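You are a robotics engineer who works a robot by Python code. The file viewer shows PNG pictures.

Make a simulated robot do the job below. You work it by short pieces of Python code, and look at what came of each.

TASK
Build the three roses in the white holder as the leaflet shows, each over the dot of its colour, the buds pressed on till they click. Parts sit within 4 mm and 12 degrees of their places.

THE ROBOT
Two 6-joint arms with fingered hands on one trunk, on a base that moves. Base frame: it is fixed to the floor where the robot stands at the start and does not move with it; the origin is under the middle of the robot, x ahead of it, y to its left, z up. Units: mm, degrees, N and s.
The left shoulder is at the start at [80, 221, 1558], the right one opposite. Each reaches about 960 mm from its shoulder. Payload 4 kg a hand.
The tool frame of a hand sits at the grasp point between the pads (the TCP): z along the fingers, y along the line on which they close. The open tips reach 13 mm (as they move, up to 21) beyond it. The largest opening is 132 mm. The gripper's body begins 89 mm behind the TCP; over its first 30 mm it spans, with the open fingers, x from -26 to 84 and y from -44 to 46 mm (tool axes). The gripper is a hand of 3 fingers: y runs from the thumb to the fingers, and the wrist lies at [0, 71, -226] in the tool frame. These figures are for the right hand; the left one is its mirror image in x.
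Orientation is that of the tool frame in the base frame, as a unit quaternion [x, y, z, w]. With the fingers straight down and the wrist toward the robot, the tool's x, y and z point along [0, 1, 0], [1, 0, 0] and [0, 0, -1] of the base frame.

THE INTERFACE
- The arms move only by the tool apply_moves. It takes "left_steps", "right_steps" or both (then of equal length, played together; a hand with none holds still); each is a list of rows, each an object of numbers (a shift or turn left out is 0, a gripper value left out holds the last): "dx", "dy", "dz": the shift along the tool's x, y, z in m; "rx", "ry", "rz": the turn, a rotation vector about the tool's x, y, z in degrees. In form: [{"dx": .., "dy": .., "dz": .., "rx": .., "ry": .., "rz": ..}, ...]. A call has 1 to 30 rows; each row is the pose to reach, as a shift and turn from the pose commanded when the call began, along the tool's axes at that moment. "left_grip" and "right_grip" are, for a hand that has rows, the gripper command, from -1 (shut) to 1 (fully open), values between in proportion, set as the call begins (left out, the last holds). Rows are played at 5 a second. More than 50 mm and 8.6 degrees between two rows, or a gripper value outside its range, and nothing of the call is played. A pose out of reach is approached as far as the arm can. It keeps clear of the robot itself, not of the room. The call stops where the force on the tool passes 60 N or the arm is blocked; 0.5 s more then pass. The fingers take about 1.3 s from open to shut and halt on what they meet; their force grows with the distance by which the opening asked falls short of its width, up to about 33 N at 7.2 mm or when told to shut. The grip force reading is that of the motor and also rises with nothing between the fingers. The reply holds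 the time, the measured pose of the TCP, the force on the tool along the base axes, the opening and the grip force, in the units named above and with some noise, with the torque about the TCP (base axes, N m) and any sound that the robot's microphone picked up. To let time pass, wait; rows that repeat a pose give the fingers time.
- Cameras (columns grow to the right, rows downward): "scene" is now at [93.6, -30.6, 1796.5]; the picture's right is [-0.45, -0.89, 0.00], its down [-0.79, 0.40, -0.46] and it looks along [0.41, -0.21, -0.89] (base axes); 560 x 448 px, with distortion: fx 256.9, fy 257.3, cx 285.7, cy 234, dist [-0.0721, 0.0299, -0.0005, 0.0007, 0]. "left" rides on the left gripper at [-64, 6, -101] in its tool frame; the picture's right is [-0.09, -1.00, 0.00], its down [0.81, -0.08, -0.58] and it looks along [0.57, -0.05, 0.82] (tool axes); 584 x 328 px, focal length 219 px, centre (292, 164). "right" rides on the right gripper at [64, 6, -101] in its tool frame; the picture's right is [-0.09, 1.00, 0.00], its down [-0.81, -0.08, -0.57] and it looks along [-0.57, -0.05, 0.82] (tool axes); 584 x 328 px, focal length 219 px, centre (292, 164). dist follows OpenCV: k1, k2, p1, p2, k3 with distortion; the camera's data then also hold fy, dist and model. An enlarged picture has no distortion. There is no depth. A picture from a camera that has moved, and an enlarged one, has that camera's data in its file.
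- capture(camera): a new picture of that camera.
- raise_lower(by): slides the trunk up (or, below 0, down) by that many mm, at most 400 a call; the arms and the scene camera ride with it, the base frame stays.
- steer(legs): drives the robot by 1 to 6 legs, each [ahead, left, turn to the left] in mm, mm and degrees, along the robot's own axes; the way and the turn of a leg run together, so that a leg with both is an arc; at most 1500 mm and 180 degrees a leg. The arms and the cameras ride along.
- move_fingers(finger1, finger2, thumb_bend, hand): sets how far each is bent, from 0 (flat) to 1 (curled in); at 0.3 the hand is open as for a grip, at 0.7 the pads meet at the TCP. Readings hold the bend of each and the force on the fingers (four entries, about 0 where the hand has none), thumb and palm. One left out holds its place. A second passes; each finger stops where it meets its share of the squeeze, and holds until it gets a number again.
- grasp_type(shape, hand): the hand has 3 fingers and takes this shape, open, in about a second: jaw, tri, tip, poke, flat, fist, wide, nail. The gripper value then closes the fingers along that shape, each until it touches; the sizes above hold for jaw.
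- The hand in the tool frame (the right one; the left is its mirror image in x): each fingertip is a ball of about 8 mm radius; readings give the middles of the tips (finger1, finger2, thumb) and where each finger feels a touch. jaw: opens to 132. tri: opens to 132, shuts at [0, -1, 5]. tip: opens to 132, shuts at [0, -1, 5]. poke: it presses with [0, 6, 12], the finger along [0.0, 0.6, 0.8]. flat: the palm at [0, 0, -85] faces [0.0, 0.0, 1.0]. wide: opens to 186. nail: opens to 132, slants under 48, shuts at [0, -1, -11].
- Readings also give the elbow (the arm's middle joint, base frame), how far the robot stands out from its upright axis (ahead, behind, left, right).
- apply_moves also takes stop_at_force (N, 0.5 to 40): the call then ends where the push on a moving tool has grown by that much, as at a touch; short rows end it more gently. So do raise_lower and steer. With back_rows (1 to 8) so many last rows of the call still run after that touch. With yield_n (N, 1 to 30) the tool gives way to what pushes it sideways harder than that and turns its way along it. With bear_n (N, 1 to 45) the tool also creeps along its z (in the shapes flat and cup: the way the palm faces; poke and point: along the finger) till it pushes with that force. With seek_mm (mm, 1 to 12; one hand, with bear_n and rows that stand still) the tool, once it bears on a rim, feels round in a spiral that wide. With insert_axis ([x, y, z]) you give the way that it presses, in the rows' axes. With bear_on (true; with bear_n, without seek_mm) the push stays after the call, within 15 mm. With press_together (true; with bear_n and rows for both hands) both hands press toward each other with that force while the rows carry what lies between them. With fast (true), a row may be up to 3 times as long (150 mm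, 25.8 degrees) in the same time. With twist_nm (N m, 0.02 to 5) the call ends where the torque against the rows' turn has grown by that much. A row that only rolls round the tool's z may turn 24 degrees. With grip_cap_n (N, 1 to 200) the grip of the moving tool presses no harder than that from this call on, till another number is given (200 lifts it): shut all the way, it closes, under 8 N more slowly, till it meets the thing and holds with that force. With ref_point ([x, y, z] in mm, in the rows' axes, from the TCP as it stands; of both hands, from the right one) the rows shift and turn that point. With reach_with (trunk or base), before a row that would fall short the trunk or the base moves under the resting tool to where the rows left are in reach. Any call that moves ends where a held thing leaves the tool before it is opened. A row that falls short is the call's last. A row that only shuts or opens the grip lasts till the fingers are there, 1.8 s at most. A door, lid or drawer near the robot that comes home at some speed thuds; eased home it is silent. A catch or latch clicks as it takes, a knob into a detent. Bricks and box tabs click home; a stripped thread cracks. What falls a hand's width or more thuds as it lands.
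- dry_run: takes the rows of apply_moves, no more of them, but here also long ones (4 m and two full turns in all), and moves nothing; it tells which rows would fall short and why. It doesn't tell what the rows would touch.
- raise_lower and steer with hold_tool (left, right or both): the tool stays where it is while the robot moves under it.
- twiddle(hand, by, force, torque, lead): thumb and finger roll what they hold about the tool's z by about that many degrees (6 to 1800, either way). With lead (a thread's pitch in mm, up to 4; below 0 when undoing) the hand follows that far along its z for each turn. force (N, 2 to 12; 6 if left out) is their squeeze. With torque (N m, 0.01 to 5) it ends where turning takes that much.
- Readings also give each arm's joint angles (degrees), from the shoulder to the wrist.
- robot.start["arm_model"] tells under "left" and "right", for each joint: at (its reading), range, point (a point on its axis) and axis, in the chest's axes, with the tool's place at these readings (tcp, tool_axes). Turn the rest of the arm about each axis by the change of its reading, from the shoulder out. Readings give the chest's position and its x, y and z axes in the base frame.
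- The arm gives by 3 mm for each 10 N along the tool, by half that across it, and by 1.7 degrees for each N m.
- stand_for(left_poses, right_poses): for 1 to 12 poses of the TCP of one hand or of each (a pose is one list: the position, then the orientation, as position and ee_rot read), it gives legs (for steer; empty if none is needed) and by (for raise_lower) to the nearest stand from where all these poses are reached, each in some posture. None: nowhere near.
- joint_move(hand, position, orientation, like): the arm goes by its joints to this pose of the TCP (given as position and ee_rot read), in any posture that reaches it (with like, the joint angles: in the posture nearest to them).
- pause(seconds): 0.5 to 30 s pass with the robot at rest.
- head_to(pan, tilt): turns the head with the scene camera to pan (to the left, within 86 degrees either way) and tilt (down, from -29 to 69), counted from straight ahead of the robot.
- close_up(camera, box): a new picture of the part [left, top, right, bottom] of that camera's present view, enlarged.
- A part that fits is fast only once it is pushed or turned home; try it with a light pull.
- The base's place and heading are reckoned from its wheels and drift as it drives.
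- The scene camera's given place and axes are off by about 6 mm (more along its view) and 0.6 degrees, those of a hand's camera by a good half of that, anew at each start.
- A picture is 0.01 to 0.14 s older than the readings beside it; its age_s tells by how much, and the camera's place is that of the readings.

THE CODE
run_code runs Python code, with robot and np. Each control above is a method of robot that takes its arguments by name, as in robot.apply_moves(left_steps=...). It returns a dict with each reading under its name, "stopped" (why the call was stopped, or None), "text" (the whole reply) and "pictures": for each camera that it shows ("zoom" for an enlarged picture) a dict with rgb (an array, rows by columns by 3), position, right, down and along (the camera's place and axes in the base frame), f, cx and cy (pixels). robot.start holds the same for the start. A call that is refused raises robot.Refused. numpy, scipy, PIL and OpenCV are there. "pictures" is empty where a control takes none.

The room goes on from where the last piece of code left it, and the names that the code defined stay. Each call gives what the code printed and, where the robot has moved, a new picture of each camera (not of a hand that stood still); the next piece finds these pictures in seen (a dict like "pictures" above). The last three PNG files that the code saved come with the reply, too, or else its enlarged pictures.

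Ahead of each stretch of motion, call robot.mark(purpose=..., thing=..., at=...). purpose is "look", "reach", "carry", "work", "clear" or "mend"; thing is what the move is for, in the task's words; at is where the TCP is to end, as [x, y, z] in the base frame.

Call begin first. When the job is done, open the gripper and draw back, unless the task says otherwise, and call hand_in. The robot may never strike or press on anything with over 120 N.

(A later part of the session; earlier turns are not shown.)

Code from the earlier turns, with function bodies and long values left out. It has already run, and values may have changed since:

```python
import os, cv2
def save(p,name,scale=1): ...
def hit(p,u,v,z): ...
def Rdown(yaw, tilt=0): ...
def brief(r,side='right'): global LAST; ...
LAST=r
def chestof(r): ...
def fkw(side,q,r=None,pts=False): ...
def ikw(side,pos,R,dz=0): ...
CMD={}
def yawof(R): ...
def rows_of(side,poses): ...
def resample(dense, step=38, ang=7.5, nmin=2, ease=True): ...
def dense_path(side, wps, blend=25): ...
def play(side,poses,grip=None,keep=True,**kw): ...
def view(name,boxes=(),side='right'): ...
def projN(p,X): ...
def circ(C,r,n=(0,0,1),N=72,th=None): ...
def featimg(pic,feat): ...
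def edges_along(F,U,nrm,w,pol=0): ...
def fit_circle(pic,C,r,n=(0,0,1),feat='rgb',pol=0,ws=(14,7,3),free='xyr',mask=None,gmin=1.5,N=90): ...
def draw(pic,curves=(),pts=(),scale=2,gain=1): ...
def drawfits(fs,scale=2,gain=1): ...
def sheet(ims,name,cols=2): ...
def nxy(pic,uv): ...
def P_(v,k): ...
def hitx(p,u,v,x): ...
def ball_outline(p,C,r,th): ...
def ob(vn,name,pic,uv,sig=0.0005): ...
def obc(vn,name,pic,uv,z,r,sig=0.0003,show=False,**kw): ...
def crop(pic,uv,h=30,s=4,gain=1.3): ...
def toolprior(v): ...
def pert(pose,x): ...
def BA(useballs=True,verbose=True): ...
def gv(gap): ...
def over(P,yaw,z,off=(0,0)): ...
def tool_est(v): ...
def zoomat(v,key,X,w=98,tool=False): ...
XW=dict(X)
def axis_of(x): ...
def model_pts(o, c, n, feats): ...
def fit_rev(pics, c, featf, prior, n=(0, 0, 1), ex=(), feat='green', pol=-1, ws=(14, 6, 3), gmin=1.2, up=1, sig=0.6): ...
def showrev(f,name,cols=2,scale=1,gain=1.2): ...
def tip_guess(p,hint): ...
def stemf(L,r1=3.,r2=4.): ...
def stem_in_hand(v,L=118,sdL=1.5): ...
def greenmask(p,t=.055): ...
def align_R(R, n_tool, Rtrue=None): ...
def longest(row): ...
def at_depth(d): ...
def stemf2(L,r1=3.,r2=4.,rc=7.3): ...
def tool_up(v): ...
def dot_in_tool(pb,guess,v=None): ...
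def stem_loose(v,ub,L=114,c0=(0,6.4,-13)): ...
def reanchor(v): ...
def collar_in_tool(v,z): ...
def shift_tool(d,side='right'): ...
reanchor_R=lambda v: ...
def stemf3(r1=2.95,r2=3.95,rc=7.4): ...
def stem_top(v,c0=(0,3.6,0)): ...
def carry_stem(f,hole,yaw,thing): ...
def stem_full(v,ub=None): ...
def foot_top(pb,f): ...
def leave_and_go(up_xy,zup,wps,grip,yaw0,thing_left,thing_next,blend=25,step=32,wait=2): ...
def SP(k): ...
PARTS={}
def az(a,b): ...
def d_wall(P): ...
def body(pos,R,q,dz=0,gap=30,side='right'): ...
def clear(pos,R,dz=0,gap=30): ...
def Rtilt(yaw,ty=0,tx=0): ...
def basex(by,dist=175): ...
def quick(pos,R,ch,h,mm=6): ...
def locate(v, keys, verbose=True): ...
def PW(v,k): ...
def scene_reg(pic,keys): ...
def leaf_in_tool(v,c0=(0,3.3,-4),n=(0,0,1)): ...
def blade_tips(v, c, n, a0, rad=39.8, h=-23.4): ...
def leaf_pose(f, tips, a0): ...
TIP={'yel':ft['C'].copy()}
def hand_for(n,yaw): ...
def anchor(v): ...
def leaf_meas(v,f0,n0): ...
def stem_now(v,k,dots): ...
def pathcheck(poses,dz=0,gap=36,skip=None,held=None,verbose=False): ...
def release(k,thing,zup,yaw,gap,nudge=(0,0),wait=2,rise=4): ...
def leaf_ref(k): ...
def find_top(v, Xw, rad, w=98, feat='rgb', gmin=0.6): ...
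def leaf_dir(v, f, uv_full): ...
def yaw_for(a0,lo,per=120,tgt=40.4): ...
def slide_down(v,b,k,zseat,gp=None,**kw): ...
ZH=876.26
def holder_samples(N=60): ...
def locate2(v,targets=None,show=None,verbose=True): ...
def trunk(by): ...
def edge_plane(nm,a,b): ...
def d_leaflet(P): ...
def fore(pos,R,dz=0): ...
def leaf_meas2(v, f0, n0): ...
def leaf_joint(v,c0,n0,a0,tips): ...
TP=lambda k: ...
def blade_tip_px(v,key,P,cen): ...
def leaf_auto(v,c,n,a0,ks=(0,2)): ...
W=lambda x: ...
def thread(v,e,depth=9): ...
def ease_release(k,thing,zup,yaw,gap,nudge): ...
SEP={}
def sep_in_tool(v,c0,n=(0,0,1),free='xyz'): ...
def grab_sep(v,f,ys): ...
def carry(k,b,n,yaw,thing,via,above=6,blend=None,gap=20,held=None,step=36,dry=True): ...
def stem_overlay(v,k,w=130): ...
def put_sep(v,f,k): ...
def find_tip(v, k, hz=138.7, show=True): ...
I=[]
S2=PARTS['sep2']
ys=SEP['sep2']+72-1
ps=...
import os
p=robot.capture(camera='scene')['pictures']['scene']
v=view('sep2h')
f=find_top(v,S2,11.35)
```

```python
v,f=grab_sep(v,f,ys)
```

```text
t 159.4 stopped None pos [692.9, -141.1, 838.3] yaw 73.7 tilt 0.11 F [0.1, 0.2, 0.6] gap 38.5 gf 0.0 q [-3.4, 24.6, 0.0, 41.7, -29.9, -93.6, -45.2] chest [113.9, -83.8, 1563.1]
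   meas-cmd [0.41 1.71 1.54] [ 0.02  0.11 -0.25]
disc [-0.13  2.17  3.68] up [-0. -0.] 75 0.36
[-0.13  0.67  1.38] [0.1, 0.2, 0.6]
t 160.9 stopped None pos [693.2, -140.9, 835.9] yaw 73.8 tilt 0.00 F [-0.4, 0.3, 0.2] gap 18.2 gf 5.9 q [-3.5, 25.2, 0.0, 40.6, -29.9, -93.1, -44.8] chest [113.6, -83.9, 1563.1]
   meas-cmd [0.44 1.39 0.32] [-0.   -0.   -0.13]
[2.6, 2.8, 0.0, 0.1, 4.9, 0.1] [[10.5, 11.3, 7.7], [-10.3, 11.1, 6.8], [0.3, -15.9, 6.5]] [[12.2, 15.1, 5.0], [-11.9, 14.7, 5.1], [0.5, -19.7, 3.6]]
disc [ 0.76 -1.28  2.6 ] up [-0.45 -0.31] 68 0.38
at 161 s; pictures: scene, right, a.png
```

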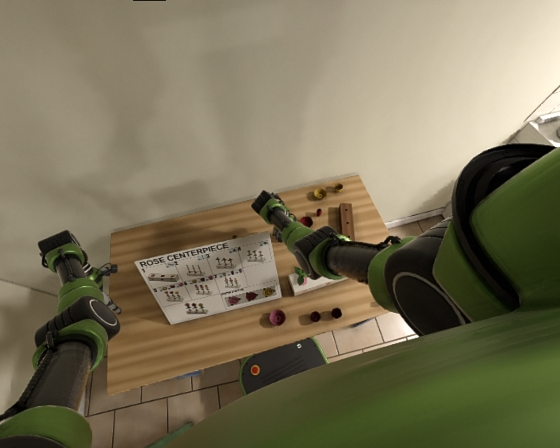

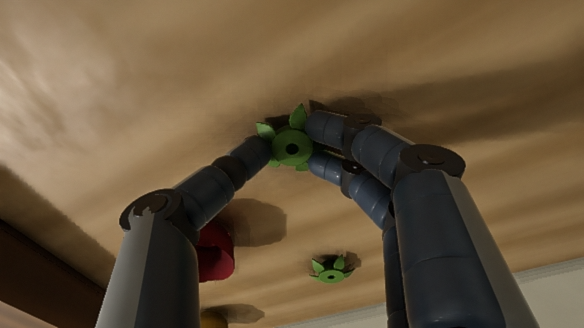

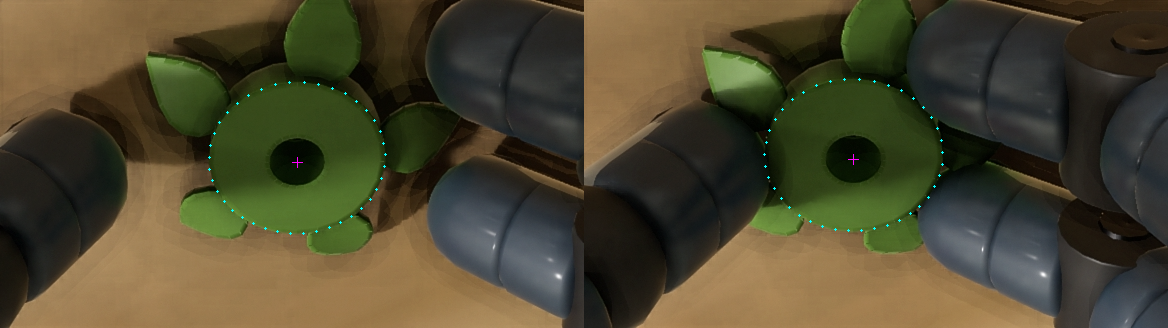

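```python
print([(x[0].round(),round(yawof(x[1]))) for x in ps])
c=f['C'].copy();n=-f['n'];print(c,n)
reanchor(v)
k='red';b=c-n*12.4
Rn=hand_for(np.array([0,0,-1.]),136.4);h=(TIP[k]+[0,0,6]-Rn@b,Rn);p0,R0=CMD['right']
via=lambda p0,R0,h:[(p0+[0,0,60],R0),(np.r_[685,-185,975],92),(np.r_[590,-250,1052],125),(h[0]+[0,0,14],h[1])]
pp=resample(dense_path('right',via(p0,R0,h)+[h],blend=[30,40,40,12]),step=36)
print(pathcheck(pp,gap=20,skip=k,held=[(0,0,8,22)],verbose=True))
for p_,R_ in pp: print(fore(p_,R_))
```

```text
[(array([ 520., -179., 1050.]), 131), (array([ 552., -188., 1050.]), 127), (array([ 584., -197., 1050.]), 122), (array([ 615., -199., 1041.]), 115), (array([ 639., -192., 1024.]), 108), (array([ 661., -183., 1003.]), 102), (array([ 679., -173.,  982.]), 95), (array([ 689., -163.,  961.]), 88), (array([ 692., -153.,  938.]), 81), (array([ 692., -144.,  910.]), 75), (array([ 693., -143.,  884.]), 74), (array([ 693., -143.,  872.]), 74)]
[ 0.76 -1.28  2.6 ] [-0.01 -0.01 -1.  ]
[ 693. -142.  854.] 74 [ -3.  24.   0.  46. -30. -96. -47.] 19 11 147 93
[ 693. -144.  888.] 75 [  -3.   20.    0.   58.  -31. -103.  -52.] 12 22 149 94
[ 690. -155.  921.] 80 [  -2.   16.    0.   69.  -34. -106.  -61.] 9 40 158 97
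[ 687. -172.  950.] 86 [  -1.   13.    0.   79.  -38. -106.  -72.] 9 60 172 101
[ 677. -187.  976.] 94 [  -0.    9.    0.   88.  -40. -106.  -82.] 9 79 193 106
[ 660. -202.  995.] 101 [   1.    4.    0.   97.  -41. -104.  -91.] 11 82 221 109
[ 639. -216. 1012.] 108 [   1.   -0.    0.  105.  -41. -101.  -99.] 14 81 250 112
[ 619. -230. 1029.] 115 [   3.   -5.    0.  112.  -40.  -98. -107.] 17 86 273 94
[ 595. -244. 1043.] 122 [   4.  -10.    0.  120.  -38.  -95. -115.] 20 101 299 80
[ 564. -255. 1051.] 128 [   5.  -16.    0.  126.  -36.  -91. -121.] 21 122 331 70
[ 530. -263. 1051.] 133 [   6.  -22.    0.  131.  -34.  -87. -124.] 16 145 365 58
[ 504. -269. 1047.] 136 [   6.  -27.    0.  134.  -33.  -83. -126.] 13 160 392 56
[ 503. -269. 1036.] 136 [   6.  -28.    0.  132.  -33.  -81. -125.] 15 158 393 49
{'j': 9, 'leaflet': 11, 'wall': 147, 'rose': 49}
(46, 'axis 53 at 109', 'green 41')
(58, 'axis 64 at 104', 'green 54')
(69, 'axis 81 at 94', 'green 71')
(79, 'axis 101 at 84', 'green 92')
(88, 'axis 121 at 74', 'green 114')
(97, 'axis 140 at 60', 'green 139')
(105, 'axis 161 at 40', 'green 167')
(112, 'axis 185 at 25', 'green 197')
(120, 'axis 211 at 5', 'green 229')
(126, 'axis 234 at 0', 'green 266')
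(131, 'axis 254 at 0', 'green 302')
(134, 'axis 270 at 0', 'green 332')
(132, 'axis 264 at 0', 'green 333')
at 161 s; pictures: none, as the robot has not moved
```

```python
n0=np.array([0,0,-1.])
r=carry(k,b,n0,136.4,'sepal',via,blend=[30,40,40,12],held=[(0,0,8,22)])
v=view('sep2c');locate2(v)
W=lambda x:v['tool'][0]+v['tool'][1]@np.array(x,float)
f2=sep_in_tool(v,c,(0,0,1),'xyz')
e=W(b)-TIP[k];print('e',e)
sheet([drawfits([f2],1,1.2),stem_overlay(v,k)],'a.png')
```

```text
13 {'j': 9, 'leaflet': 11, 'wall': 147, 'rose': 49}
t 164.1 stopped None pos [503.7, -270.4, 1037.0] yaw 136.5 tilt 0.16 F [0.9, -0.1, 0.3] gap 17.7 gf 6.1 q [6.3, -28.3, 0.0, 132.8, -32.9, -81.5, -125.0] chest [114.0, -86.0, 1562.2]
   meas-cmd [ 1.19 -1.11  1.04] [0.06 0.15 0.12]
[2.7, 2.9, 0.1, 0.0, 4.7, 0.0] [[9.6, 10.2, 7.2], [-10.4, 9.3, 7.0], [-0.6, -14.8, 6.7]] [[12.2, 15.1, 5.0], [-11.9, 14.7, 5.1], [-0.2, -18.9, 4.4]]
locate: corr [-1.28 -0.87  0.68] sd [0.04 0.04 0.11] inl 294 / 339 tool-cmd [-0.58 -1.84  0.44]
disc [ 1.12 -1.25  3.13] up [-0. -0.] 45 0.53
e [-0.6  -1.84  6.44]
at 164 s; pictures: scene, right, a.png
```

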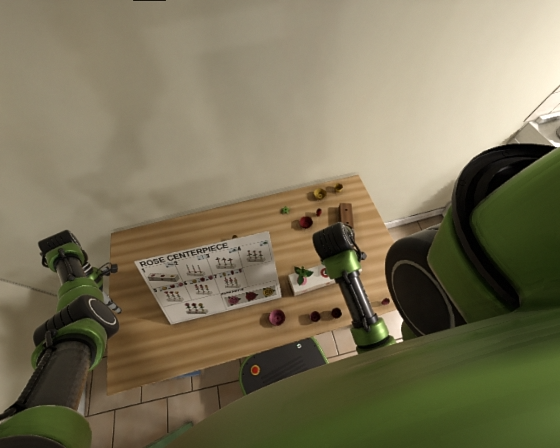

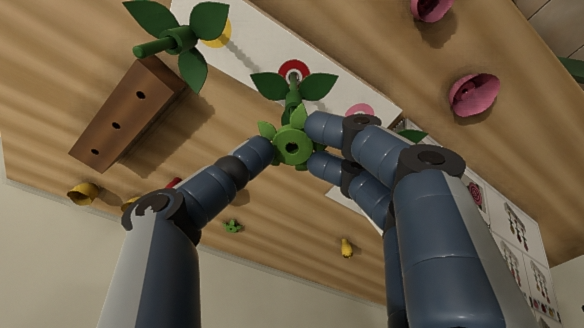

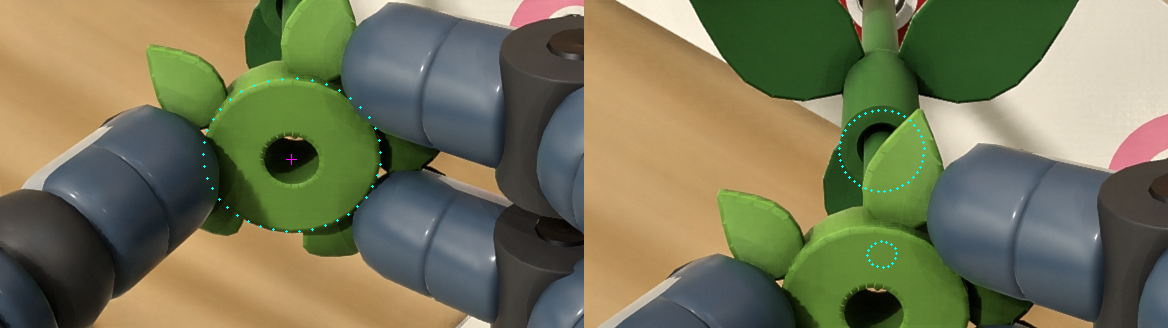

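```python
c=np.array([1.1,-1.2,2.6]);b=c+[0,0,12.4];e=W(b)-TIP[k];print(e)
anchor(v)
r=thread(v,e,8);print(r['right_finger forces'])
v=view('s1');locate2(v);print('bore-tip',W(b)-TIP[k])
f2=sep_in_tool(v,c,(0,0,1),'xyz')
sheet([drawfits([f2],1,1.2),stem_overlay(v,k)],'a.png')
```

```text
[-0.77 -2.    6.45]
t 166.0 stopped None pos [503.8, -268.2, 1023.3] yaw 136.4 tilt 0.16 F [-0.5, -0.6, 0.1] gap 17.7 gf 5.8 q [5.9, -28.4, 0.0, 130.5, -33.2, -79.8, -123.3] chest [113.0, -84.1, 1562.3]
   meas-cmd [1.09 0.93 1.34] [ 0.03  0.09 -0.02]
[2.7, 2.8, 0.1, 0.1, 4.6, 0.0]
locate: corr [-1.41 -0.78  0.53] sd [0.04 0.04 0.11] inl 284 / 317 tool-cmd [-0.56 -0.59  0.71]
bore-tip [-0.57 -0.59 -7.29]
disc [ 0.78 -1.3   3.53] up [-0. -0.] 47 0.51
at 166 s; pictures: scene, right, a.png
```

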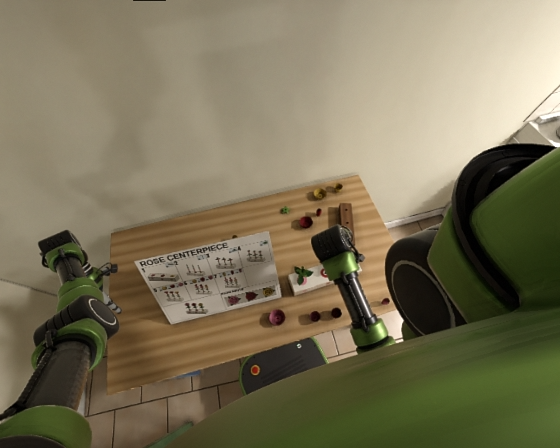

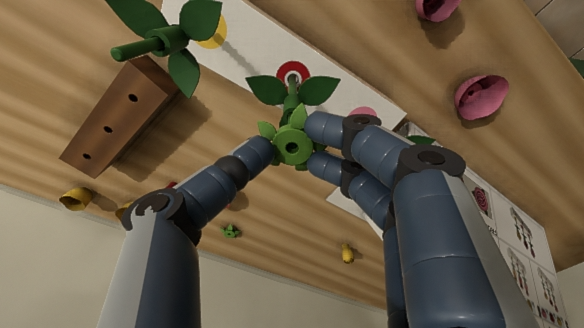

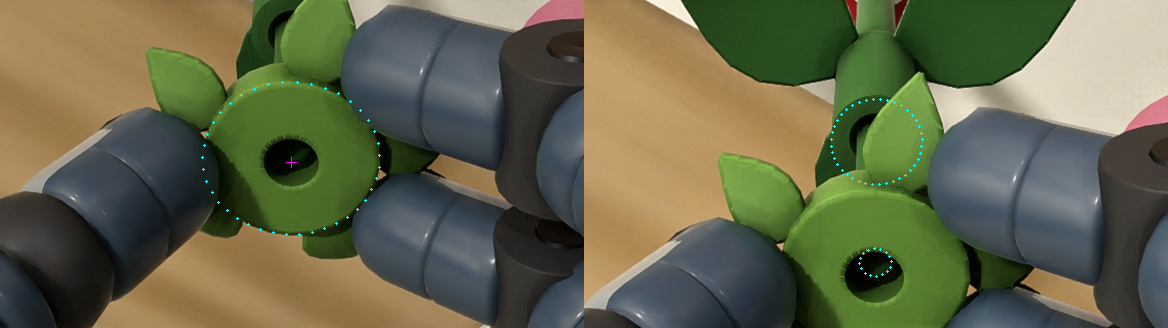

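```python
r=slide_down(v,b,k,ZH+102.2+.3,gp=c+[0,0,4]);print(r['right_finger forces'])
v=view('s2');locate2(v);print('top-dot',W(c)-XW[k])
f2=sep_in_tool(v,c,(0,0,1),'xyz')
sheet([drawfits([f2],1,1.2),stem_overlay(v,k)],'a.png')
```

```text
slide [0.28 1.31 0.  ] 28.912604117313435
t 168.4 stopped None pos [505.1, -267.6, 995.3] yaw 136.4 tilt 0.16 F [0.2, 0.4, 1.3] gap 17.8 gf 5.7 q [5.5, -28.6, 0.0, 125.9, -34.0, -76.0, -120.2] chest [112.9, -84.0, 1562.3]
   meas-cmd [2.11 0.21 2.25] [ 0.03  0.09 -0.02]
[3.1, 2.9, 0.1, 0.0, 6.0, 0.1]
locate: corr [-1.37 -0.37  0.72] sd [0.03 0.03 0.09] inl 271 / 306 tool-cmd [-0.4  -0.09  1.51]
top-dot [  0.17   0.49 115.7 ]
disc [ 0.96 -1.23  3.28] up [-0. -0.] 39 0.51
at 168 s; pictures: scene, right, a.png
```

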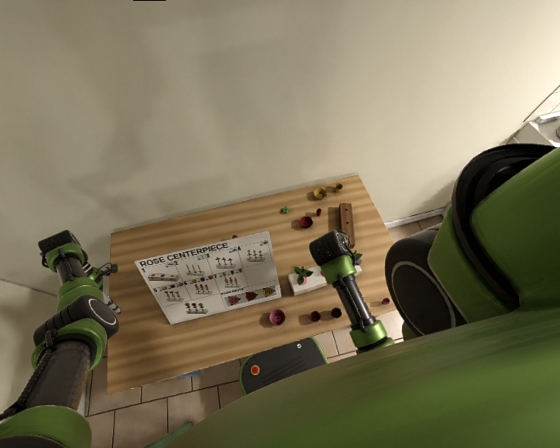

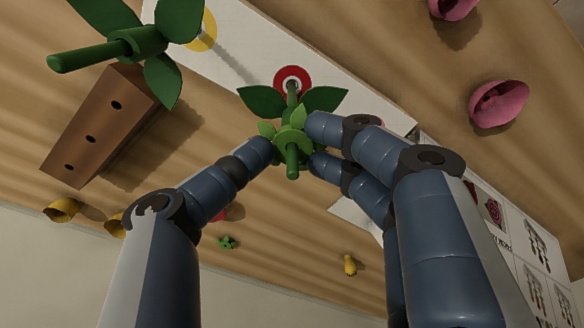

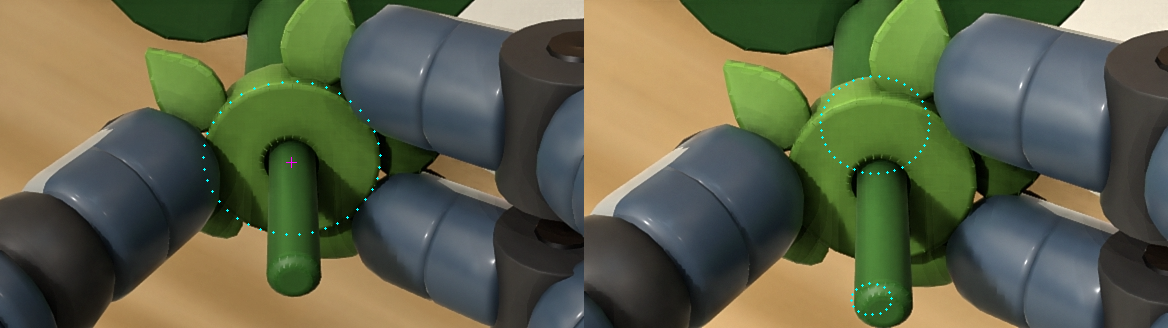

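```python
anchor(v)
r=ease_release(k,'sepal',1047,136.4,36,(0,0))
v=view('s3');locate2(v)
I=[]
for kk in ('red','yel'):
    t_,im=find_tip(v,kk);I.append(im)
    if t_ is not None: print(kk,t_)
    globals()['t_'+kk]=t_
sheet(I,'a.png')
```

```text
t 169.4 stopped None pos [504.7, -267.6, 995.1] yaw 136.4 tilt 0.11 F [-0.5, -0.1, 2.4] gap 18.2 gf 1.0 q [5.4, -28.6, 0.0, 125.9, -34.0, -75.9, -120.1] chest [112.7, -83.9, 1562.3]
   meas-cmd [2.11 0.31 0.54] [-0.07  0.02 -0.01]
{'j': 13, 'leaflet': 144, 'wall': 391, 'rose': 30}
t 172.0 stopped None pos [503.7, -268.1, 1045.4] yaw 136.4 tilt 0.11 F [-0.3, 0.2, 0.3] gap 37.5 gf 0.0 q [6.0, -27.9, 0.0, 134.1, -32.9, -83.1, -125.5] chest [113.1, -84.0, 1562.3]
   meas-cmd [ 1.17  1.92 -1.6 ] [0.11 0.05 0.01]
locate: corr [-1.25 -0.48  0.06] sd [0.04 0.05 0.14] inl 334 / 345 tool-cmd [-0.81  0.4  -1.39]
red tip [ -5.9    4.63 138.7 ] score 3.8 31 46
red [ 496.63 -265.39 1014.96]
yel tip [ -0.15   5.23 138.7 ] score 4.0 33 43
yel [ 519.44 -358.1  1014.95]
at 172 s; pictures: scene, right, a.png
```

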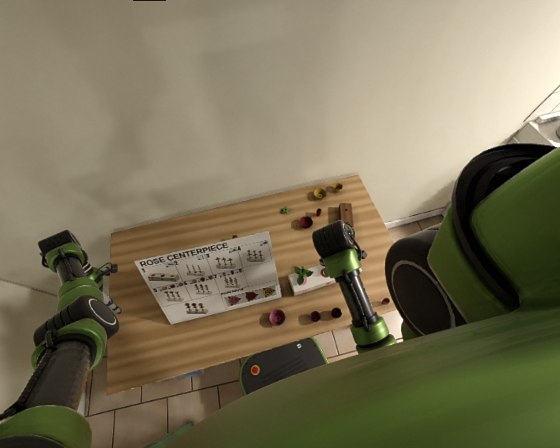

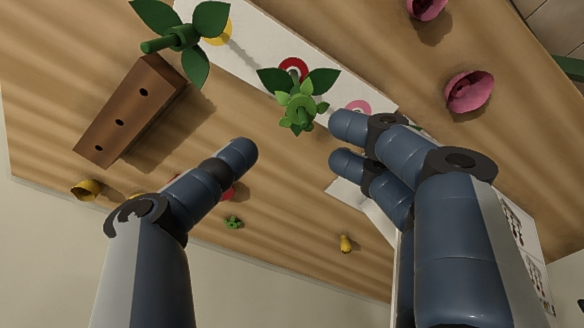

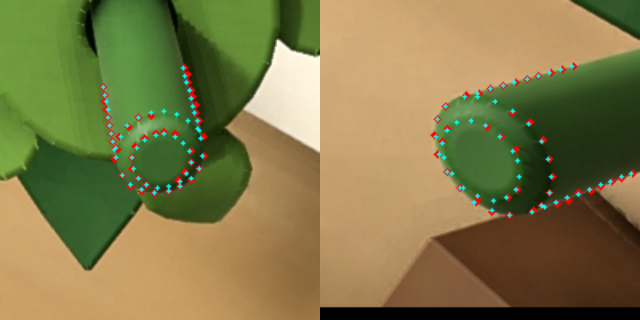

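```python
TIP['red']=t_red;TIP['yel']=t_yel;anchor(v)
S1=PARTS['sep1'];ys=SEP['sep1']+71
for dz in (-25,-30,-35,-40,-45):
    g=over(S1,ys,835.3,(0,1.5));q,m=ikw('right',*g,dz)
    o=[(round(ikw('right',np.r_[TIP['yel'][:2],z],Rdown(136.4),dz)[1])) for z in (995,1037,1047)]
    print(dz,None if q is None else q.round(),clear(*g,dz,38),fore(*g,dz),o, ikw('right',np.r_[TIP['yel'][:2],1047],Rdown(136.4),dz)[0].round())
print(LAST['trunk travel left (down, up)'], LAST['left_position'])
```

```text
-25 None (-99, -99, '', -99, '') None [19, 12, 11] [  31.  -24.    0.  136.  -20.  -77. -150.]
-30 [  3.  39.   0.  21. -48. -49. -90.] (19, 62, 'fore', 53, 'thumb') (21, 'axis 104 at 159', 'green 62') [18, 12, 10] [  31.  -24.    0.  137.  -20.  -78. -150.]
-35 [  3.  37.   0.  26. -46. -51. -93.] (24, 57, 'fore', 53, 'thumb') (26, 'axis 99 at 164', 'green 58') [17, 11, 10] [  31.  -23.    0.  137.  -20.  -79. -150.]
-40 [  3.  35.   0.  30. -45. -53. -95.] (28, 55, 'fore', 53, 'thumb') (30, 'axis 96 at 164', 'green 54') [16, 10, 9] [  31.  -23.    0.  138.  -20.  -80. -151.]
-45 [  3.  34.   0.  33. -44. -54. -96.] (31, 52, 'fore', 53, 'thumb') (33, 'axis 93 at 169', 'green 52') [16, 10, 8] [  31.  -23.    0.  139.  -20.  -81. -151.]
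[-815.0, 25.0] [512.5, 480.0, 947.0]
at 172 s; pictures: none, as the robot has not moved
```

```python
hv=over(S1,ys,872+36,(0,1.5))
ps=resample(dense_path('right',[(np.r_[600,-255,1047],136),(np.r_[790,-180,965],136),hv],blend=[50,40]),step=40)
print(pathcheck(ps,gap=38,verbose=True))
print(robot.dry_run(right_steps=rows_of('right',ps))['text'])
```

```text
[ 523. -266. 1046.] 136 [   7.  -24.    0.  132.  -33.  -84. -127.] 15 147 370 18
[ 563. -260. 1046.] 136 [   7.  -17.    0.  127.  -32.  -85. -128.] 20 130 330 30
[ 602. -252. 1041.] 136 [   7.  -11.    0.  121.  -32.  -85. -128.] 26 112 291 62
[ 638. -240. 1030.] 136 [   7.   -6.    0.  114.  -33.  -84. -127.] 31 101 253 92
[ 673. -226. 1016.] 136 [   6.   -1.    0.  106.  -33.  -82. -125.] 33 100 217 125
[ 707. -213. 1001.] 136 [   5.    5.    0.   97.  -34.  -80. -122.] 35 113 181 117
[ 742. -199.  986.] 136 [   5.   10.    0.   88.  -34.  -77. -119.] 38 103 145 111
[ 775. -186.  969.] 136 [   4.   16.    0.   77.  -35.  -74. -116.] 41 93 109 112
[ 804. -173.  944.] 136 [   4.   22.    0.   65.  -37.  -68. -111.] 47 83 80 118
[ 822. -165.  919.] 136 [   3.   27.    0.   52.  -39.  -63. -106.] 50 79 61 128
[ 829. -161.  908.] 136 [   3.   30.    0.   45.  -41.  -60. -103.] 43 79 53 136
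{'j': 15, 'leaflet': 79, 'wall': 53, 'rose': 18}
every row is in reach
right fingertips at the last pose, as now bent (base frame): [[805.0, -150.0, 904.0], [821.0, -132.0, 904.0], [852.0, -179.0, 905.0]]
at 172 s; pictures: scene
```

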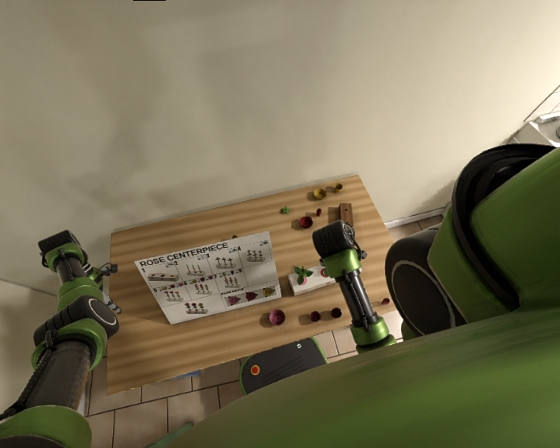

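```python
robot.mark(purpose='reach',thing='sepal',at=[829,-161,836])
r=play('right',ps,grip=gv(38),grip_cap_n=6)
r=trunk(-36)
v=view('sep1h');f=find_top(v,S1,11.35)
sheet([drawfits([f],1,1.2),v['full']['rgb']],'a.png')
```

```text
t 174.7 stopped None pos [830.2, -159.9, 909.3] yaw 135.9 tilt 0.16 F [-0.2, 0.4, -0.7] gap 39.0 gf 0.0 q [2.8, 29.2, 0.0, 47.3, -40.1, -60.8, -103.8] chest [115.2, -85.0, 1562.9]
   meas-cmd [0.87 1.09 1.3 ] [-0.06 -0.15  0.23]
t 175.9 stopped None pos [830.5, -159.9, 872.3] yaw 135.9 tilt 0.16 F [-0.2, -0.3, 0.2] gap 39.0 gf 0.2 q [2.9, 29.1, 0.0, 47.3, -40.1, -60.8, -103.8] chest [114.5, -83.8, 1526.2]
   meas-cmd [1.17 1.09 0.3 ] left [511.9, 480.3, 911.5] [-779.0, 61.0]
top at [ 828.57 -161.01  833.37] off [ 0.31 -1.07  0.47] 85
at 176 s; pictures: scene, right, left, a.png
```

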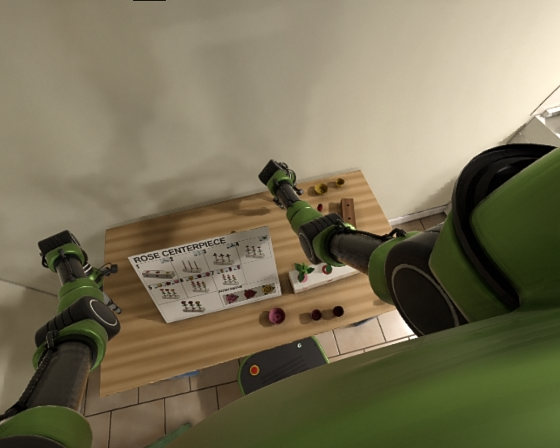

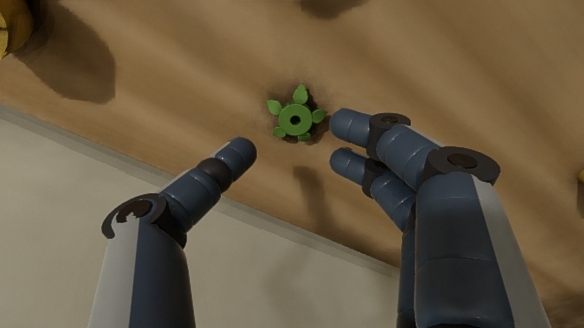

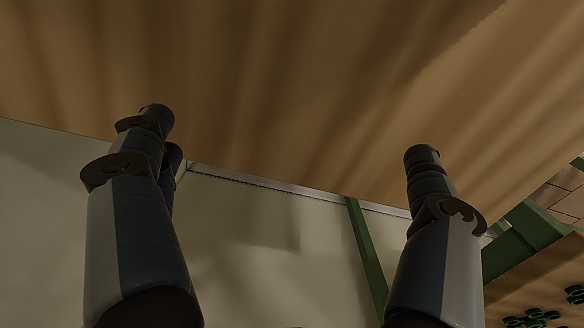

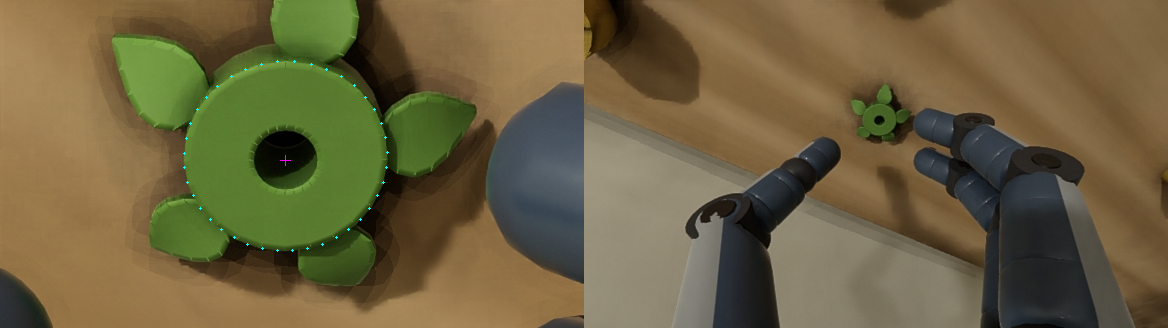

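```python
v,f=grab_sep(v,f,ys)
```

```text
t 177.9 stopped None pos [831.4, -161.4, 837.8] yaw 135.4 tilt 0.16 F [0.1, -0.1, -0.1] gap 39.0 gf 0.0 q [3.0, 34.2, 0.0, 32.1, -44.5, -53.7, -95.5] chest [114.9, -83.6, 1526.2]
   meas-cmd [1.76 0.66 1.33] [-0.06 -0.15 -0.24]
disc [0.61 1.89 4.08] up [-0. -0.] 76 0.32
[0.61 0.39 1.78] [0.1, -0.1, -0.1]
t 179.6 stopped None pos [829.7, -162.3, 836.9] yaw 135.4 tilt 0.11 F [-0.2, 0.2, 0.7] gap 17.0 gf 6.5 q [3.0, 34.2, 0.0, 32.0, -44.6, -53.5, -95.4] chest [115.0, -83.6, 1526.2]
   meas-cmd [ 0.66 -0.1   1.94] [-0.11 -0.04 -0.24]
[3.0, 3.2, 0.1, 0.1, 5.5, 0.1] [[10.4, 8.8, 6.6], [-10.1, 8.9, 6.9], [0.0, -15.4, 7.2]] [[12.3, 13.7, 5.3], [-12.5, 13.5, 5.2], [-0.2, -21.2, 4.7]]
disc [ 0.95 -2.15  2.79] up [-0.08  0.46] 60 0.35
at 180 s; pictures: scene, right, a.png
```

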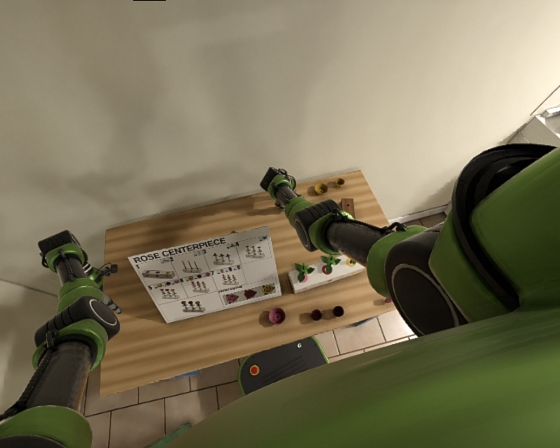

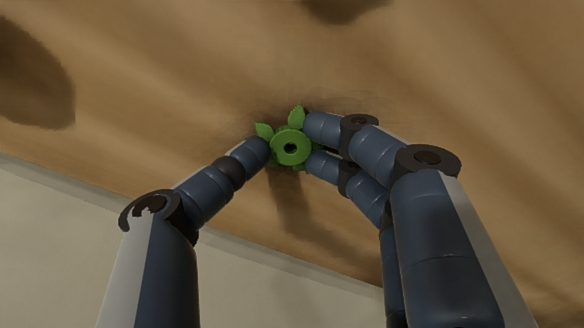

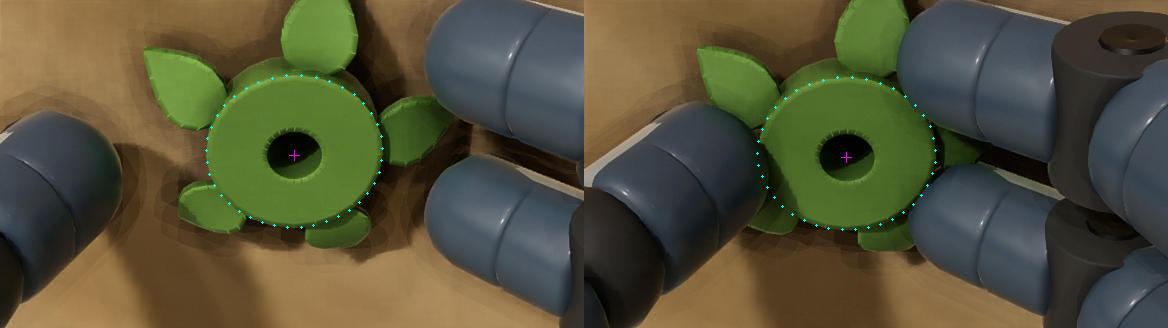

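```python
c=np.array([1.1,-2.1,2.8]);b=c+[0,0,12.4];k='yel';reanchor(v)
via=lambda p0,R0,h:[(p0+[-8,-3,75],R0),(np.r_[620,-305,1048],136.4),(h[0]+[0,0,11],h[1])]
r=carry(k,b,n0,136.4,'sepal',via,blend=[35,45,11],held=[(0,0,8,22)],step=38)
v=view('sep1c');locate2(v)
f2=sep_in_tool(v,c,(0,0,1),'xyz')
e=W(b)-TIP[k];print('e',e)
sheet([drawfits([f2],1,1.2),stem_overlay(v,k)],'a.png')
```

```text
14 {'j': 10, 'leaflet': 55, 'wall': 57, 'rose': 44}
Traceback (most recent call last):
  File "code131", line 3, in <module>
    r=carry(k,b,n0,136.4,'sepal',via,blend=[35,45,11],held=[(0,0,8,22)],step=38)
  File "code111", line 7, in carry
    t_=robot.dry_run(right_steps=rows_of('right',ps))['text'];assert t_.startswith('every row'),t_
                                                                     ~~~~~~~~~~~~~^^^^^^^^^^^^^
AssertionError: right hand would fall short: row 14 (row 14: the arm would meet the robot's body; short by 5.0 mm and 0.0 degrees; the last pose is in reach with the trunk moved by -50.0 mm; with reach_with the robot looks for a place from which the rows are in reach)
right fingertips at the last pose, as now bent (base frame): [[501.0, -355.0, 1032.0], [518.0, -338.0, 1031.0], [535.0, -370.0, 1033.0]]
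at 180 s; pictures: scene
```

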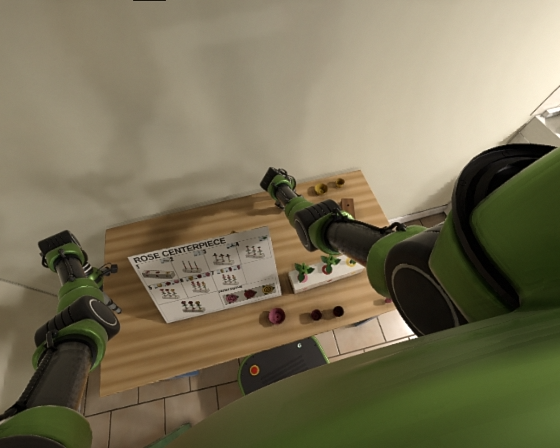

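```python
def dry(poses):
    t=robot.dry_run(right_steps=rows_of('right',poses))['text'];return t.split('\n')[0]
def probe(P,yaw,z):
    t=dry([(np.r_[640,-300,z],Rdown(yaw)),(np.r_[P[:2],z],Rdown(yaw))])
    import re
    return 'ok' if t.startswith('every') else (re.findall(r'short by ([\d.]+)',t) or ['?'])[0]+('B' if 'body' in t else '')
for P in (TIP['yel'],XW['yel']):
  for yaw in (110,120,130,136.4,142):
    print(yaw,[(z,probe(P,yaw,z)) for z in (940,960,980,1000,1020,1036,1050,1070,1090)])
```

```text
110 [(940, 'ok'), (960, 'ok'), (980, 'ok'), (1000, 'ok'), (1020, 'ok'), (1036, 'ok'), (1050, 'ok'), (1070, 'ok'), (1090, 'ok')]
120 [(940, '6.0B'), (960, '6.0B'), (980, 'ok'), (1000, 'ok'), (1020, 'ok'), (1036, 'ok'), (1050, 'ok'), (1070, 'ok'), (1090, 'ok')]
130 [(940, '17.0B'), (960, '15.0B'), (980, '14.0B'), (1000, '10.0B'), (1020, '4.0B'), (1036, 'ok'), (1050, 'ok'), (1070, 'ok'), (1090, 'ok')]
136.4 [(940, '22.0B'), (960, '21.0B'), (980, '18.0B'), (1000, '15.0B'), (1020, '10.0B'), (1036, 'ok'), (1050, 'ok'), (1070, 'ok'), (1090, 'ok')]
142 [(940, '27.0B'), (960, '25.0B'), (980, '22.0B'), (1000, '20.0B'), (1020, '14.0B'), (1036, '7.0B'), (1050, 'ok'), (1070, 'ok'), (1090, 'ok')]
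110 [(940, 'ok'), (960, 'ok'), (980, 'ok'), (1000, 'ok'), (1020, 'ok'), (1036, 'ok'), (1050, 'ok'), (1070, 'ok'), (1090, 'ok')]
120 [(940, '4.0B'), (960, 'ok'), (980, 'ok'), (1000, 'ok'), (1020, 'ok'), (1036, 'ok'), (1050, 'ok'), (1070, 'ok'), (1090, 'ok')]
130 [(940, '16.0B'), (960, '14.0B'), (980, '11.0B'), (1000, '9.0B'), (1020, 'ok'), (1036, 'ok'), (1050, 'ok'), (1070, 'ok'), (1090, 'ok')]
136.4 [(940, '21.0B'), (960, '20.0B'), (980, '17.0B'), (1000, '14.0B'), (1020, '9.0B'), (1036, 'ok'), (1050, 'ok'), (1070, 'ok'), (1090, 'ok')]
142 [(940, '26.0B'), (960, '24.0B'), (980, '21.0B'), (1000, '18.0B'), (1020, '13.0B'), (1036, '6.0B'), (1050, 'ok'), (1070, 'ok'), (1090, 'ok')]
at 180 s; pictures: scene
```

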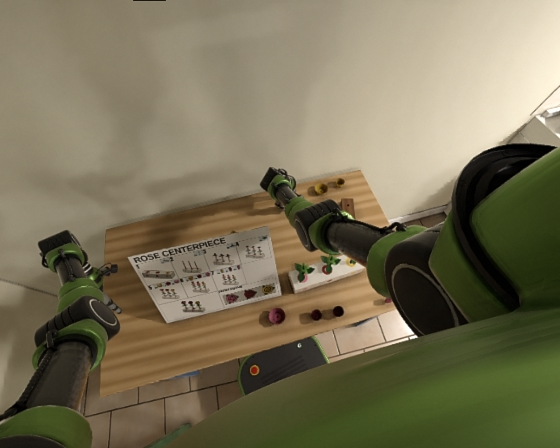

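```python
for yaw in (64.4,70,76,100,110,120,130,136.4):
    row=[]
    for dz in (36,0,-20,-40,-60):
        row.append((dz-36,[round(ikw('right',np.r_[XW['yel'][:2],z],Rdown(yaw),dz)[1]) for z in (995,1040,1060)]))
    print(yaw,row, ikw('right',np.r_[XW['yel'][:2],995],Rdown(yaw),0)[0].round())
print([ (j['range']) for j in robot.start['arm_model']['right']['joints']] if 'joints' in robot.start['arm_model']['right'] else robot.start['arm_model']['right'].keys())
for yaw in (130,133,136.4): print(yaw,[(z,probe(XW['yel'],yaw,z)) for z in (1020,1025,1030,1035,1040,1045,1100,1110)])
```

```text
64.4 [(0, [4, -2, -4]), (-36, [-1, -6, -9]), (-56, [-3, -9, -11]), (-76, [-6, -11, -14]), (-96, [-8, -14, -16])] [  26.  -13.    0.  121.  -42. -116.  -87.]
70 [(0, [7, 2, -1]), (-36, [3, -3, -6]), (-56, [0, -6, -8]), (-76, [-2, -8, -11]), (-96, [-5, -11, -13])] [  26.  -14.    0.  121.  -42. -112.  -91.]
76 [(0, [11, 6, 3]), (-36, [7, 1, -2]), (-56, [4, -2, -5]), (-76, [1, -5, -7]), (-96, [-1, -7, -10])] [  26.  -15.    0.  122.  -42. -108.  -95.]
100 [(0, [26, 20, 17]), (-36, [21, 15, 12]), (-56, [18, 12, 10]), (-76, [15, 10, 7]), (-96, [13, 7, 4])] [  26.  -20.    0.  126.  -38.  -92. -113.]
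110 [(0, [25, 18, 15]), (-36, [20, 13, 11]), (-56, [17, 11, 8]), (-76, [14, 8, 6]), (-96, [11, 6, 3])] [  27.  -22.    0.  127.  -35.  -85. -121.]
120 [(0, [24, 17, 14]), (-36, [18, 12, 9]), (-56, [15, 9, 7]), (-76, [13, 7, 4]), (-96, [10, 4, 2])] [  29.  -23.    0.  129.  -31.  -79. -130.]
130 [(0, [23, 16, 13]), (-36, [17, 11, 8]), (-56, [14, 8, 6]), (-76, [12, 6, 3]), (-96, [9, 3, 1])] [  31.  -25.    0.  130.  -25.  -73. -141.]
136.4 [(0, [23, 16, 13]), (-36, [17, 10, 8]), (-56, [14, 8, 5]), (-76, [11, 5, 3]), (-96, [8, 3, 0])] [  33.  -25.    0.  130.  -20.  -70. -148.]
dict_keys(['at', 'range', 'point', 'axis', 'slides', 'tcp', 'tool_axes'])
130 [(1020, 'ok'), (1025, 'ok'), (1030, 'ok'), (1035, 'ok'), (1040, 'ok'), (1045, 'ok'), (1100, 'ok'), (1110, 'ok')]
133 [(1020, '6.0B'), (1025, 'ok'), (1030, 'ok'), (1035, 'ok'), (1040, 'ok'), (1045, 'ok'), (1100, 'ok'), (1110, 'ok')]
136.4 [(1020, '9.0B'), (1025, '6.0B'), (1030, '4.0B'), (1035, 'ok'), (1040, 'ok'), (1045, 'ok'), (1100, 'ok'), (1110, 'ok')]
at 180 s; pictures: scene
```

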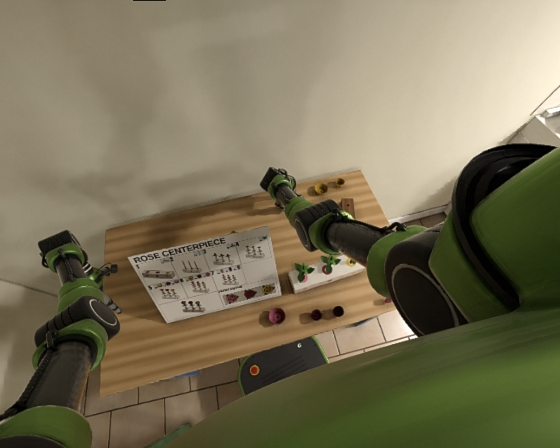

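```python
print(LAST['left_joint angles'],LAST['left_position'],LAST['left_ee_rot'],LAST['left_finger_gap'],CMD['left'])
print(robot.start['arm_model']['left']['range'])
q0=np.array(LAST['left_joint angles'],float)
for dq in ([0,0,0,10,0,0,0],[0,0,0,15,0,0,0],[0,-8,0,20,0,0,0],[0,-10,0,25,0,0,0],[0,-15,0,30,0,0,0]):
    T_,R_,P=fkw('left',q0+dq,pts=True);print(dq,T_.round(),R_[:,2].round(2),[p.round() for p in P[3:6]],d_wall(np.array([T_,P[5]])).round(),d_leaflet(np.array([T_,P[5]])).round())
```

```text
[17.7, 37.8, 0.0, 39.1, -12.5, -114.9, -19.1] [512.4, 480.5, 911.2] [0.577, 0.817, -0.001, 0.0] 131.7 [array([514.23, 478.7 , 910.25]), array([[-0.33,  0.94, -0.  ],
       [ 0.94,  0.33, -0.  ],
       [-0.  , -0.  , -1.  ]])]
[[-107.0, 107.0], [-66.0, 124.0], [0.0, 0.0], [2.0, 147.0], [-164.0, 164.0], [-115.0, 115.0], [-172.0, 172.0]]
[0, 0, 0, 10, 0, 0, 0] [555. 514. 962.] [ 0.14  0.11 -0.98] [array([ 319.,  308., 1253.]), array([ 404.,  373., 1209.]), array([ 589.,  513., 1196.])] [276. 242.] [195. 210.]
[0, 0, 0, 15, 0, 0, 0] [574. 529. 990.] [ 0.21  0.16 -0.97] [array([ 319.,  308., 1253.]), array([ 407.,  375., 1218.]), array([ 592.,  516., 1226.])] [255. 239.] [208. 228.]
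[0, -8, 0, 20, 0, 0, 0] [530. 496. 940.] [ 0.17  0.13 -0.98] [array([ 287.,  283., 1219.]), array([ 373.,  349., 1179.]), array([ 558.,  490., 1174.])] [303. 276.] [175. 173.]
[0, -10, 0, 25, 0, 0, 0] [533. 498. 950.] [ 0.21  0.16 -0.97] [array([ 278.,  277., 1212.]), array([ 366.,  344., 1177.]), array([ 551.,  484., 1185.])] [300. 284.] [176. 173.]
[0, -15, 0, 30, 0, 0, 0] [510. 481. 933.] [ 0.21  0.16 -0.97] [array([ 256.,  259., 1195.]), array([ 344.,  327., 1161.]), array([ 529.,  467., 1168.])] [325. 308.] [157. 150.]
at 180 s; pictures: none, as the robot has not moved
```

```python
yaw=133.5;Rn=Rdown(yaw);h=(TIP[k]+[0,0,8+48]-Rn@b,Rn);p0,R0=CMD['right']
ps=resample(dense_path('right',[(p0+[-8,-3,80],R0),(np.r_[640,-295,1075],yaw),h],blend=[35,50]),step=38);ps=ps+[ps[-1]]
print(len(ps),pathcheck(ps,gap=20,held=[(0,0,8,22)]))
T0,Rq0=fkw('left',q0);pl0,Rl0=CMD['left'];dq=np.array([0,-3,0,22,0,4,0.]);N=len(ps)
ss=np.clip(np.linspace(0,1,N+1)[1:]*1.25,0,1);ss=ss*ss*(3-2*ss)
pl=[]
for s in ss:
    T_,R_=fkw('left',q0+dq*s);pl.append((pl0+T_-T0,R_@Rq0.T@Rl0))
print(pl[-1][0])
t_=robot.dry_run(right_steps=rows_of('right',ps),left_steps=rows_of('left',pl))['text'];print(t_)
assert t_.startswith('every row')
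robot.mark(purpose='carry',thing='sepal',at=list(h[0]-[0,0,48]))
r=robot.apply_moves(right_steps=rows_of('right',ps),left_steps=rows_of('left',pl));brief(r);print(r['left_position'],r['left_joint angles'])
assert r['stopped'] is None
CMD['right']=[ps[-1][0].copy(),ps[-1][1].copy()];CMD['left']=[pl[-1][0].copy(),pl[-1][1].copy()]
print(np.array(r['right_position'])-CMD['right'][0])
if np.linalg.norm(np.array(r['right_position'])-CMD['right'][0])<4:
    r=trunk(-48)
    v=view('sep1c');locate2(v)
    f2=sep_in_tool(v,c,(0,0,1),'xyz')
    e=W(b)-TIP[k];print('e',e)
    sheet([drawfits([f2],1,1.2),stem_overlay(v,k)],'a.png')
```

```text
16 {'j': 4, 'leaflet': 55, 'wall': 56, 'rose': 41}
[ 592.52  538.5  1000.59]
every row is in reach
left fingertips at the last pose, as now bent (base frame): [[660.0, 549.0, 1024.0], [652.0, 572.0, 1027.0], [524.0, 519.0, 971.0]]
right fingertips at the last pose, as now bent (base frame): [[501.0, -354.0, 1082.0], [519.0, -338.0, 1081.0], [534.0, -371.0, 1083.0]]
t 184.0 stopped None pos [520.8, -355.9, 1087.5] yaw 133.4 tilt 0.41 F [0.3, 0.8, -0.5] gap 16.6 gf 6.3 q [30.2, -20.4, 0.0, 143.0, -21.9, -88.8, -150.3] chest [113.3, -84.9, 1526.0]
[588.8, 538.4, 1002.5] [17.7, 34.7, 0.0, 61.4, -12.5, -111.3, -19.2]
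[ 2.01 -0.08  1.35]
t 185.1 stopped None pos [518.8, -355.6, 1039.2] yaw 133.5 tilt 0.34 F [0.0, 0.5, -0.3] gap 17.0 gf 5.9 q [30.3, -20.4, 0.0, 143.2, -21.8, -88.8, -150.4] chest [113.0, -85.4, 1477.7]
   meas-cmd [0.01 0.22 1.05] left [589.2, 539.5, 954.7] [-731.0, 109.0]
locate: corr [-1.59 -0.36  1.7 ] sd [0.04 0.04 0.11] inl 269 / 335 tool-cmd [-1.26 -0.71  2.2 ]
disc [ 1.11 -2.69  3.41] up [-0. -0.] 45 0.57
e [-1.27 -0.68 10.19]
at 185 s; pictures: scene, right, left, a.png
```

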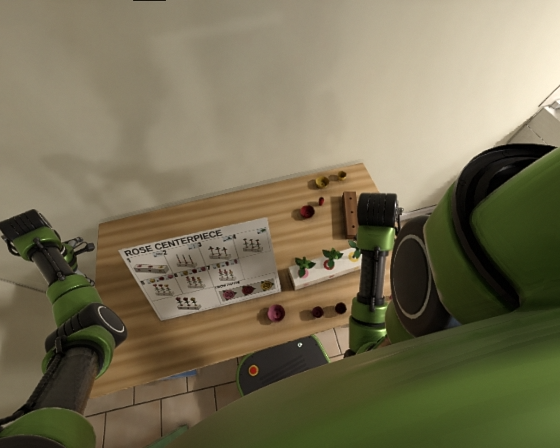

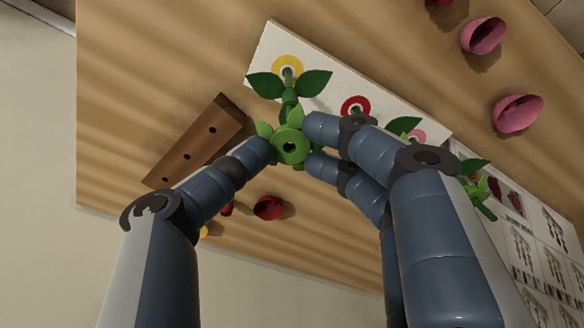

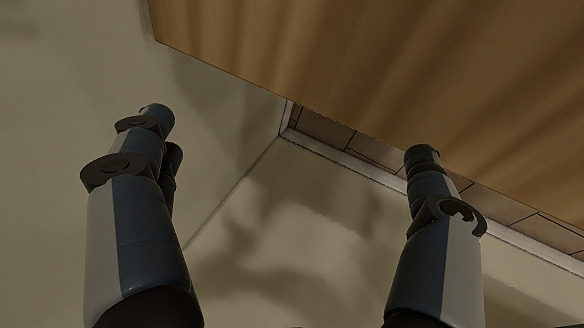

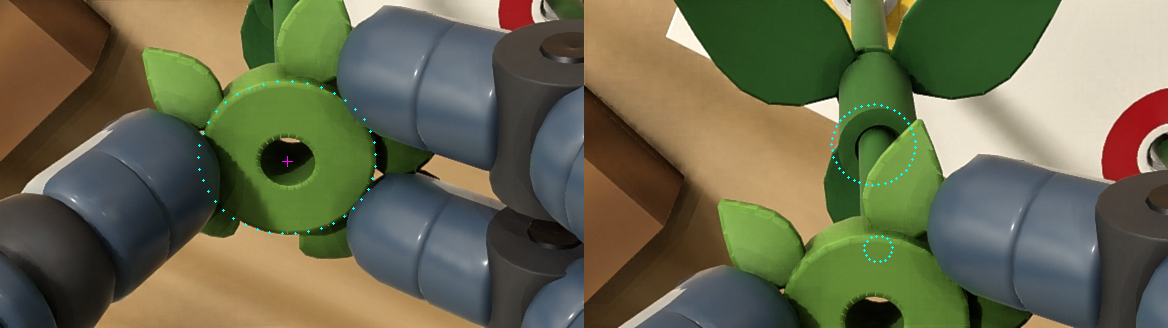

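```python
pl_=seen['left'];print('floor corner',hit(pl_,281,137,0),hit(pl_,583,290,0),hit(pl_,181,252,0))
c=np.array([1.3,-2.5,2.8]);b=c+[0,0,12.4];e=W(b)-TIP[k];print(e)
anchor(v)
r=thread(v,e,8);print(r['right_finger forces'])
v=view('s1');locate2(v);print('bore-tip',W(b)-TIP[k])
f2=sep_in_tool(v,c,(0,0,1),'xyz')
sheet([drawfits([f2],1,1.2),stem_overlay(v,k)],'a.png')
```

```text
floor corner [ 745.58 1349.81    0.  ] [-1141.02  1151.56     0.  ] [1467.97 4780.62    0.  ]
[-1.14 -1.11 10.19]
t 187.2 stopped None pos [520.3, -356.6, 1020.6] yaw 133.5 tilt 0.51 F [0.2, -0.3, -0.6] gap 17.0 gf 6.0 q [30.2, -21.9, 0.0, 140.5, -21.9, -85.1, -148.8] chest [112.7, -85.4, 1477.9]
   meas-cmd [ 1.63 -1.17 -1.56] [0.22 0.33 0.03]
[2.2, 3.4, 0.0, 0.0, 5.0, 0.1]
locate: corr [-1.36 -0.31 -0.39] sd [0.03 0.03 0.11] inl 283 / 336 tool-cmd [-0.62 -1.12 -1.85]
bore-tip [-0.65 -1.1  -9.85]
disc [ 1.23 -2.73  3.45] up [-0. -0.] 42 0.53
at 187 s; pictures: scene, right, a.png
```

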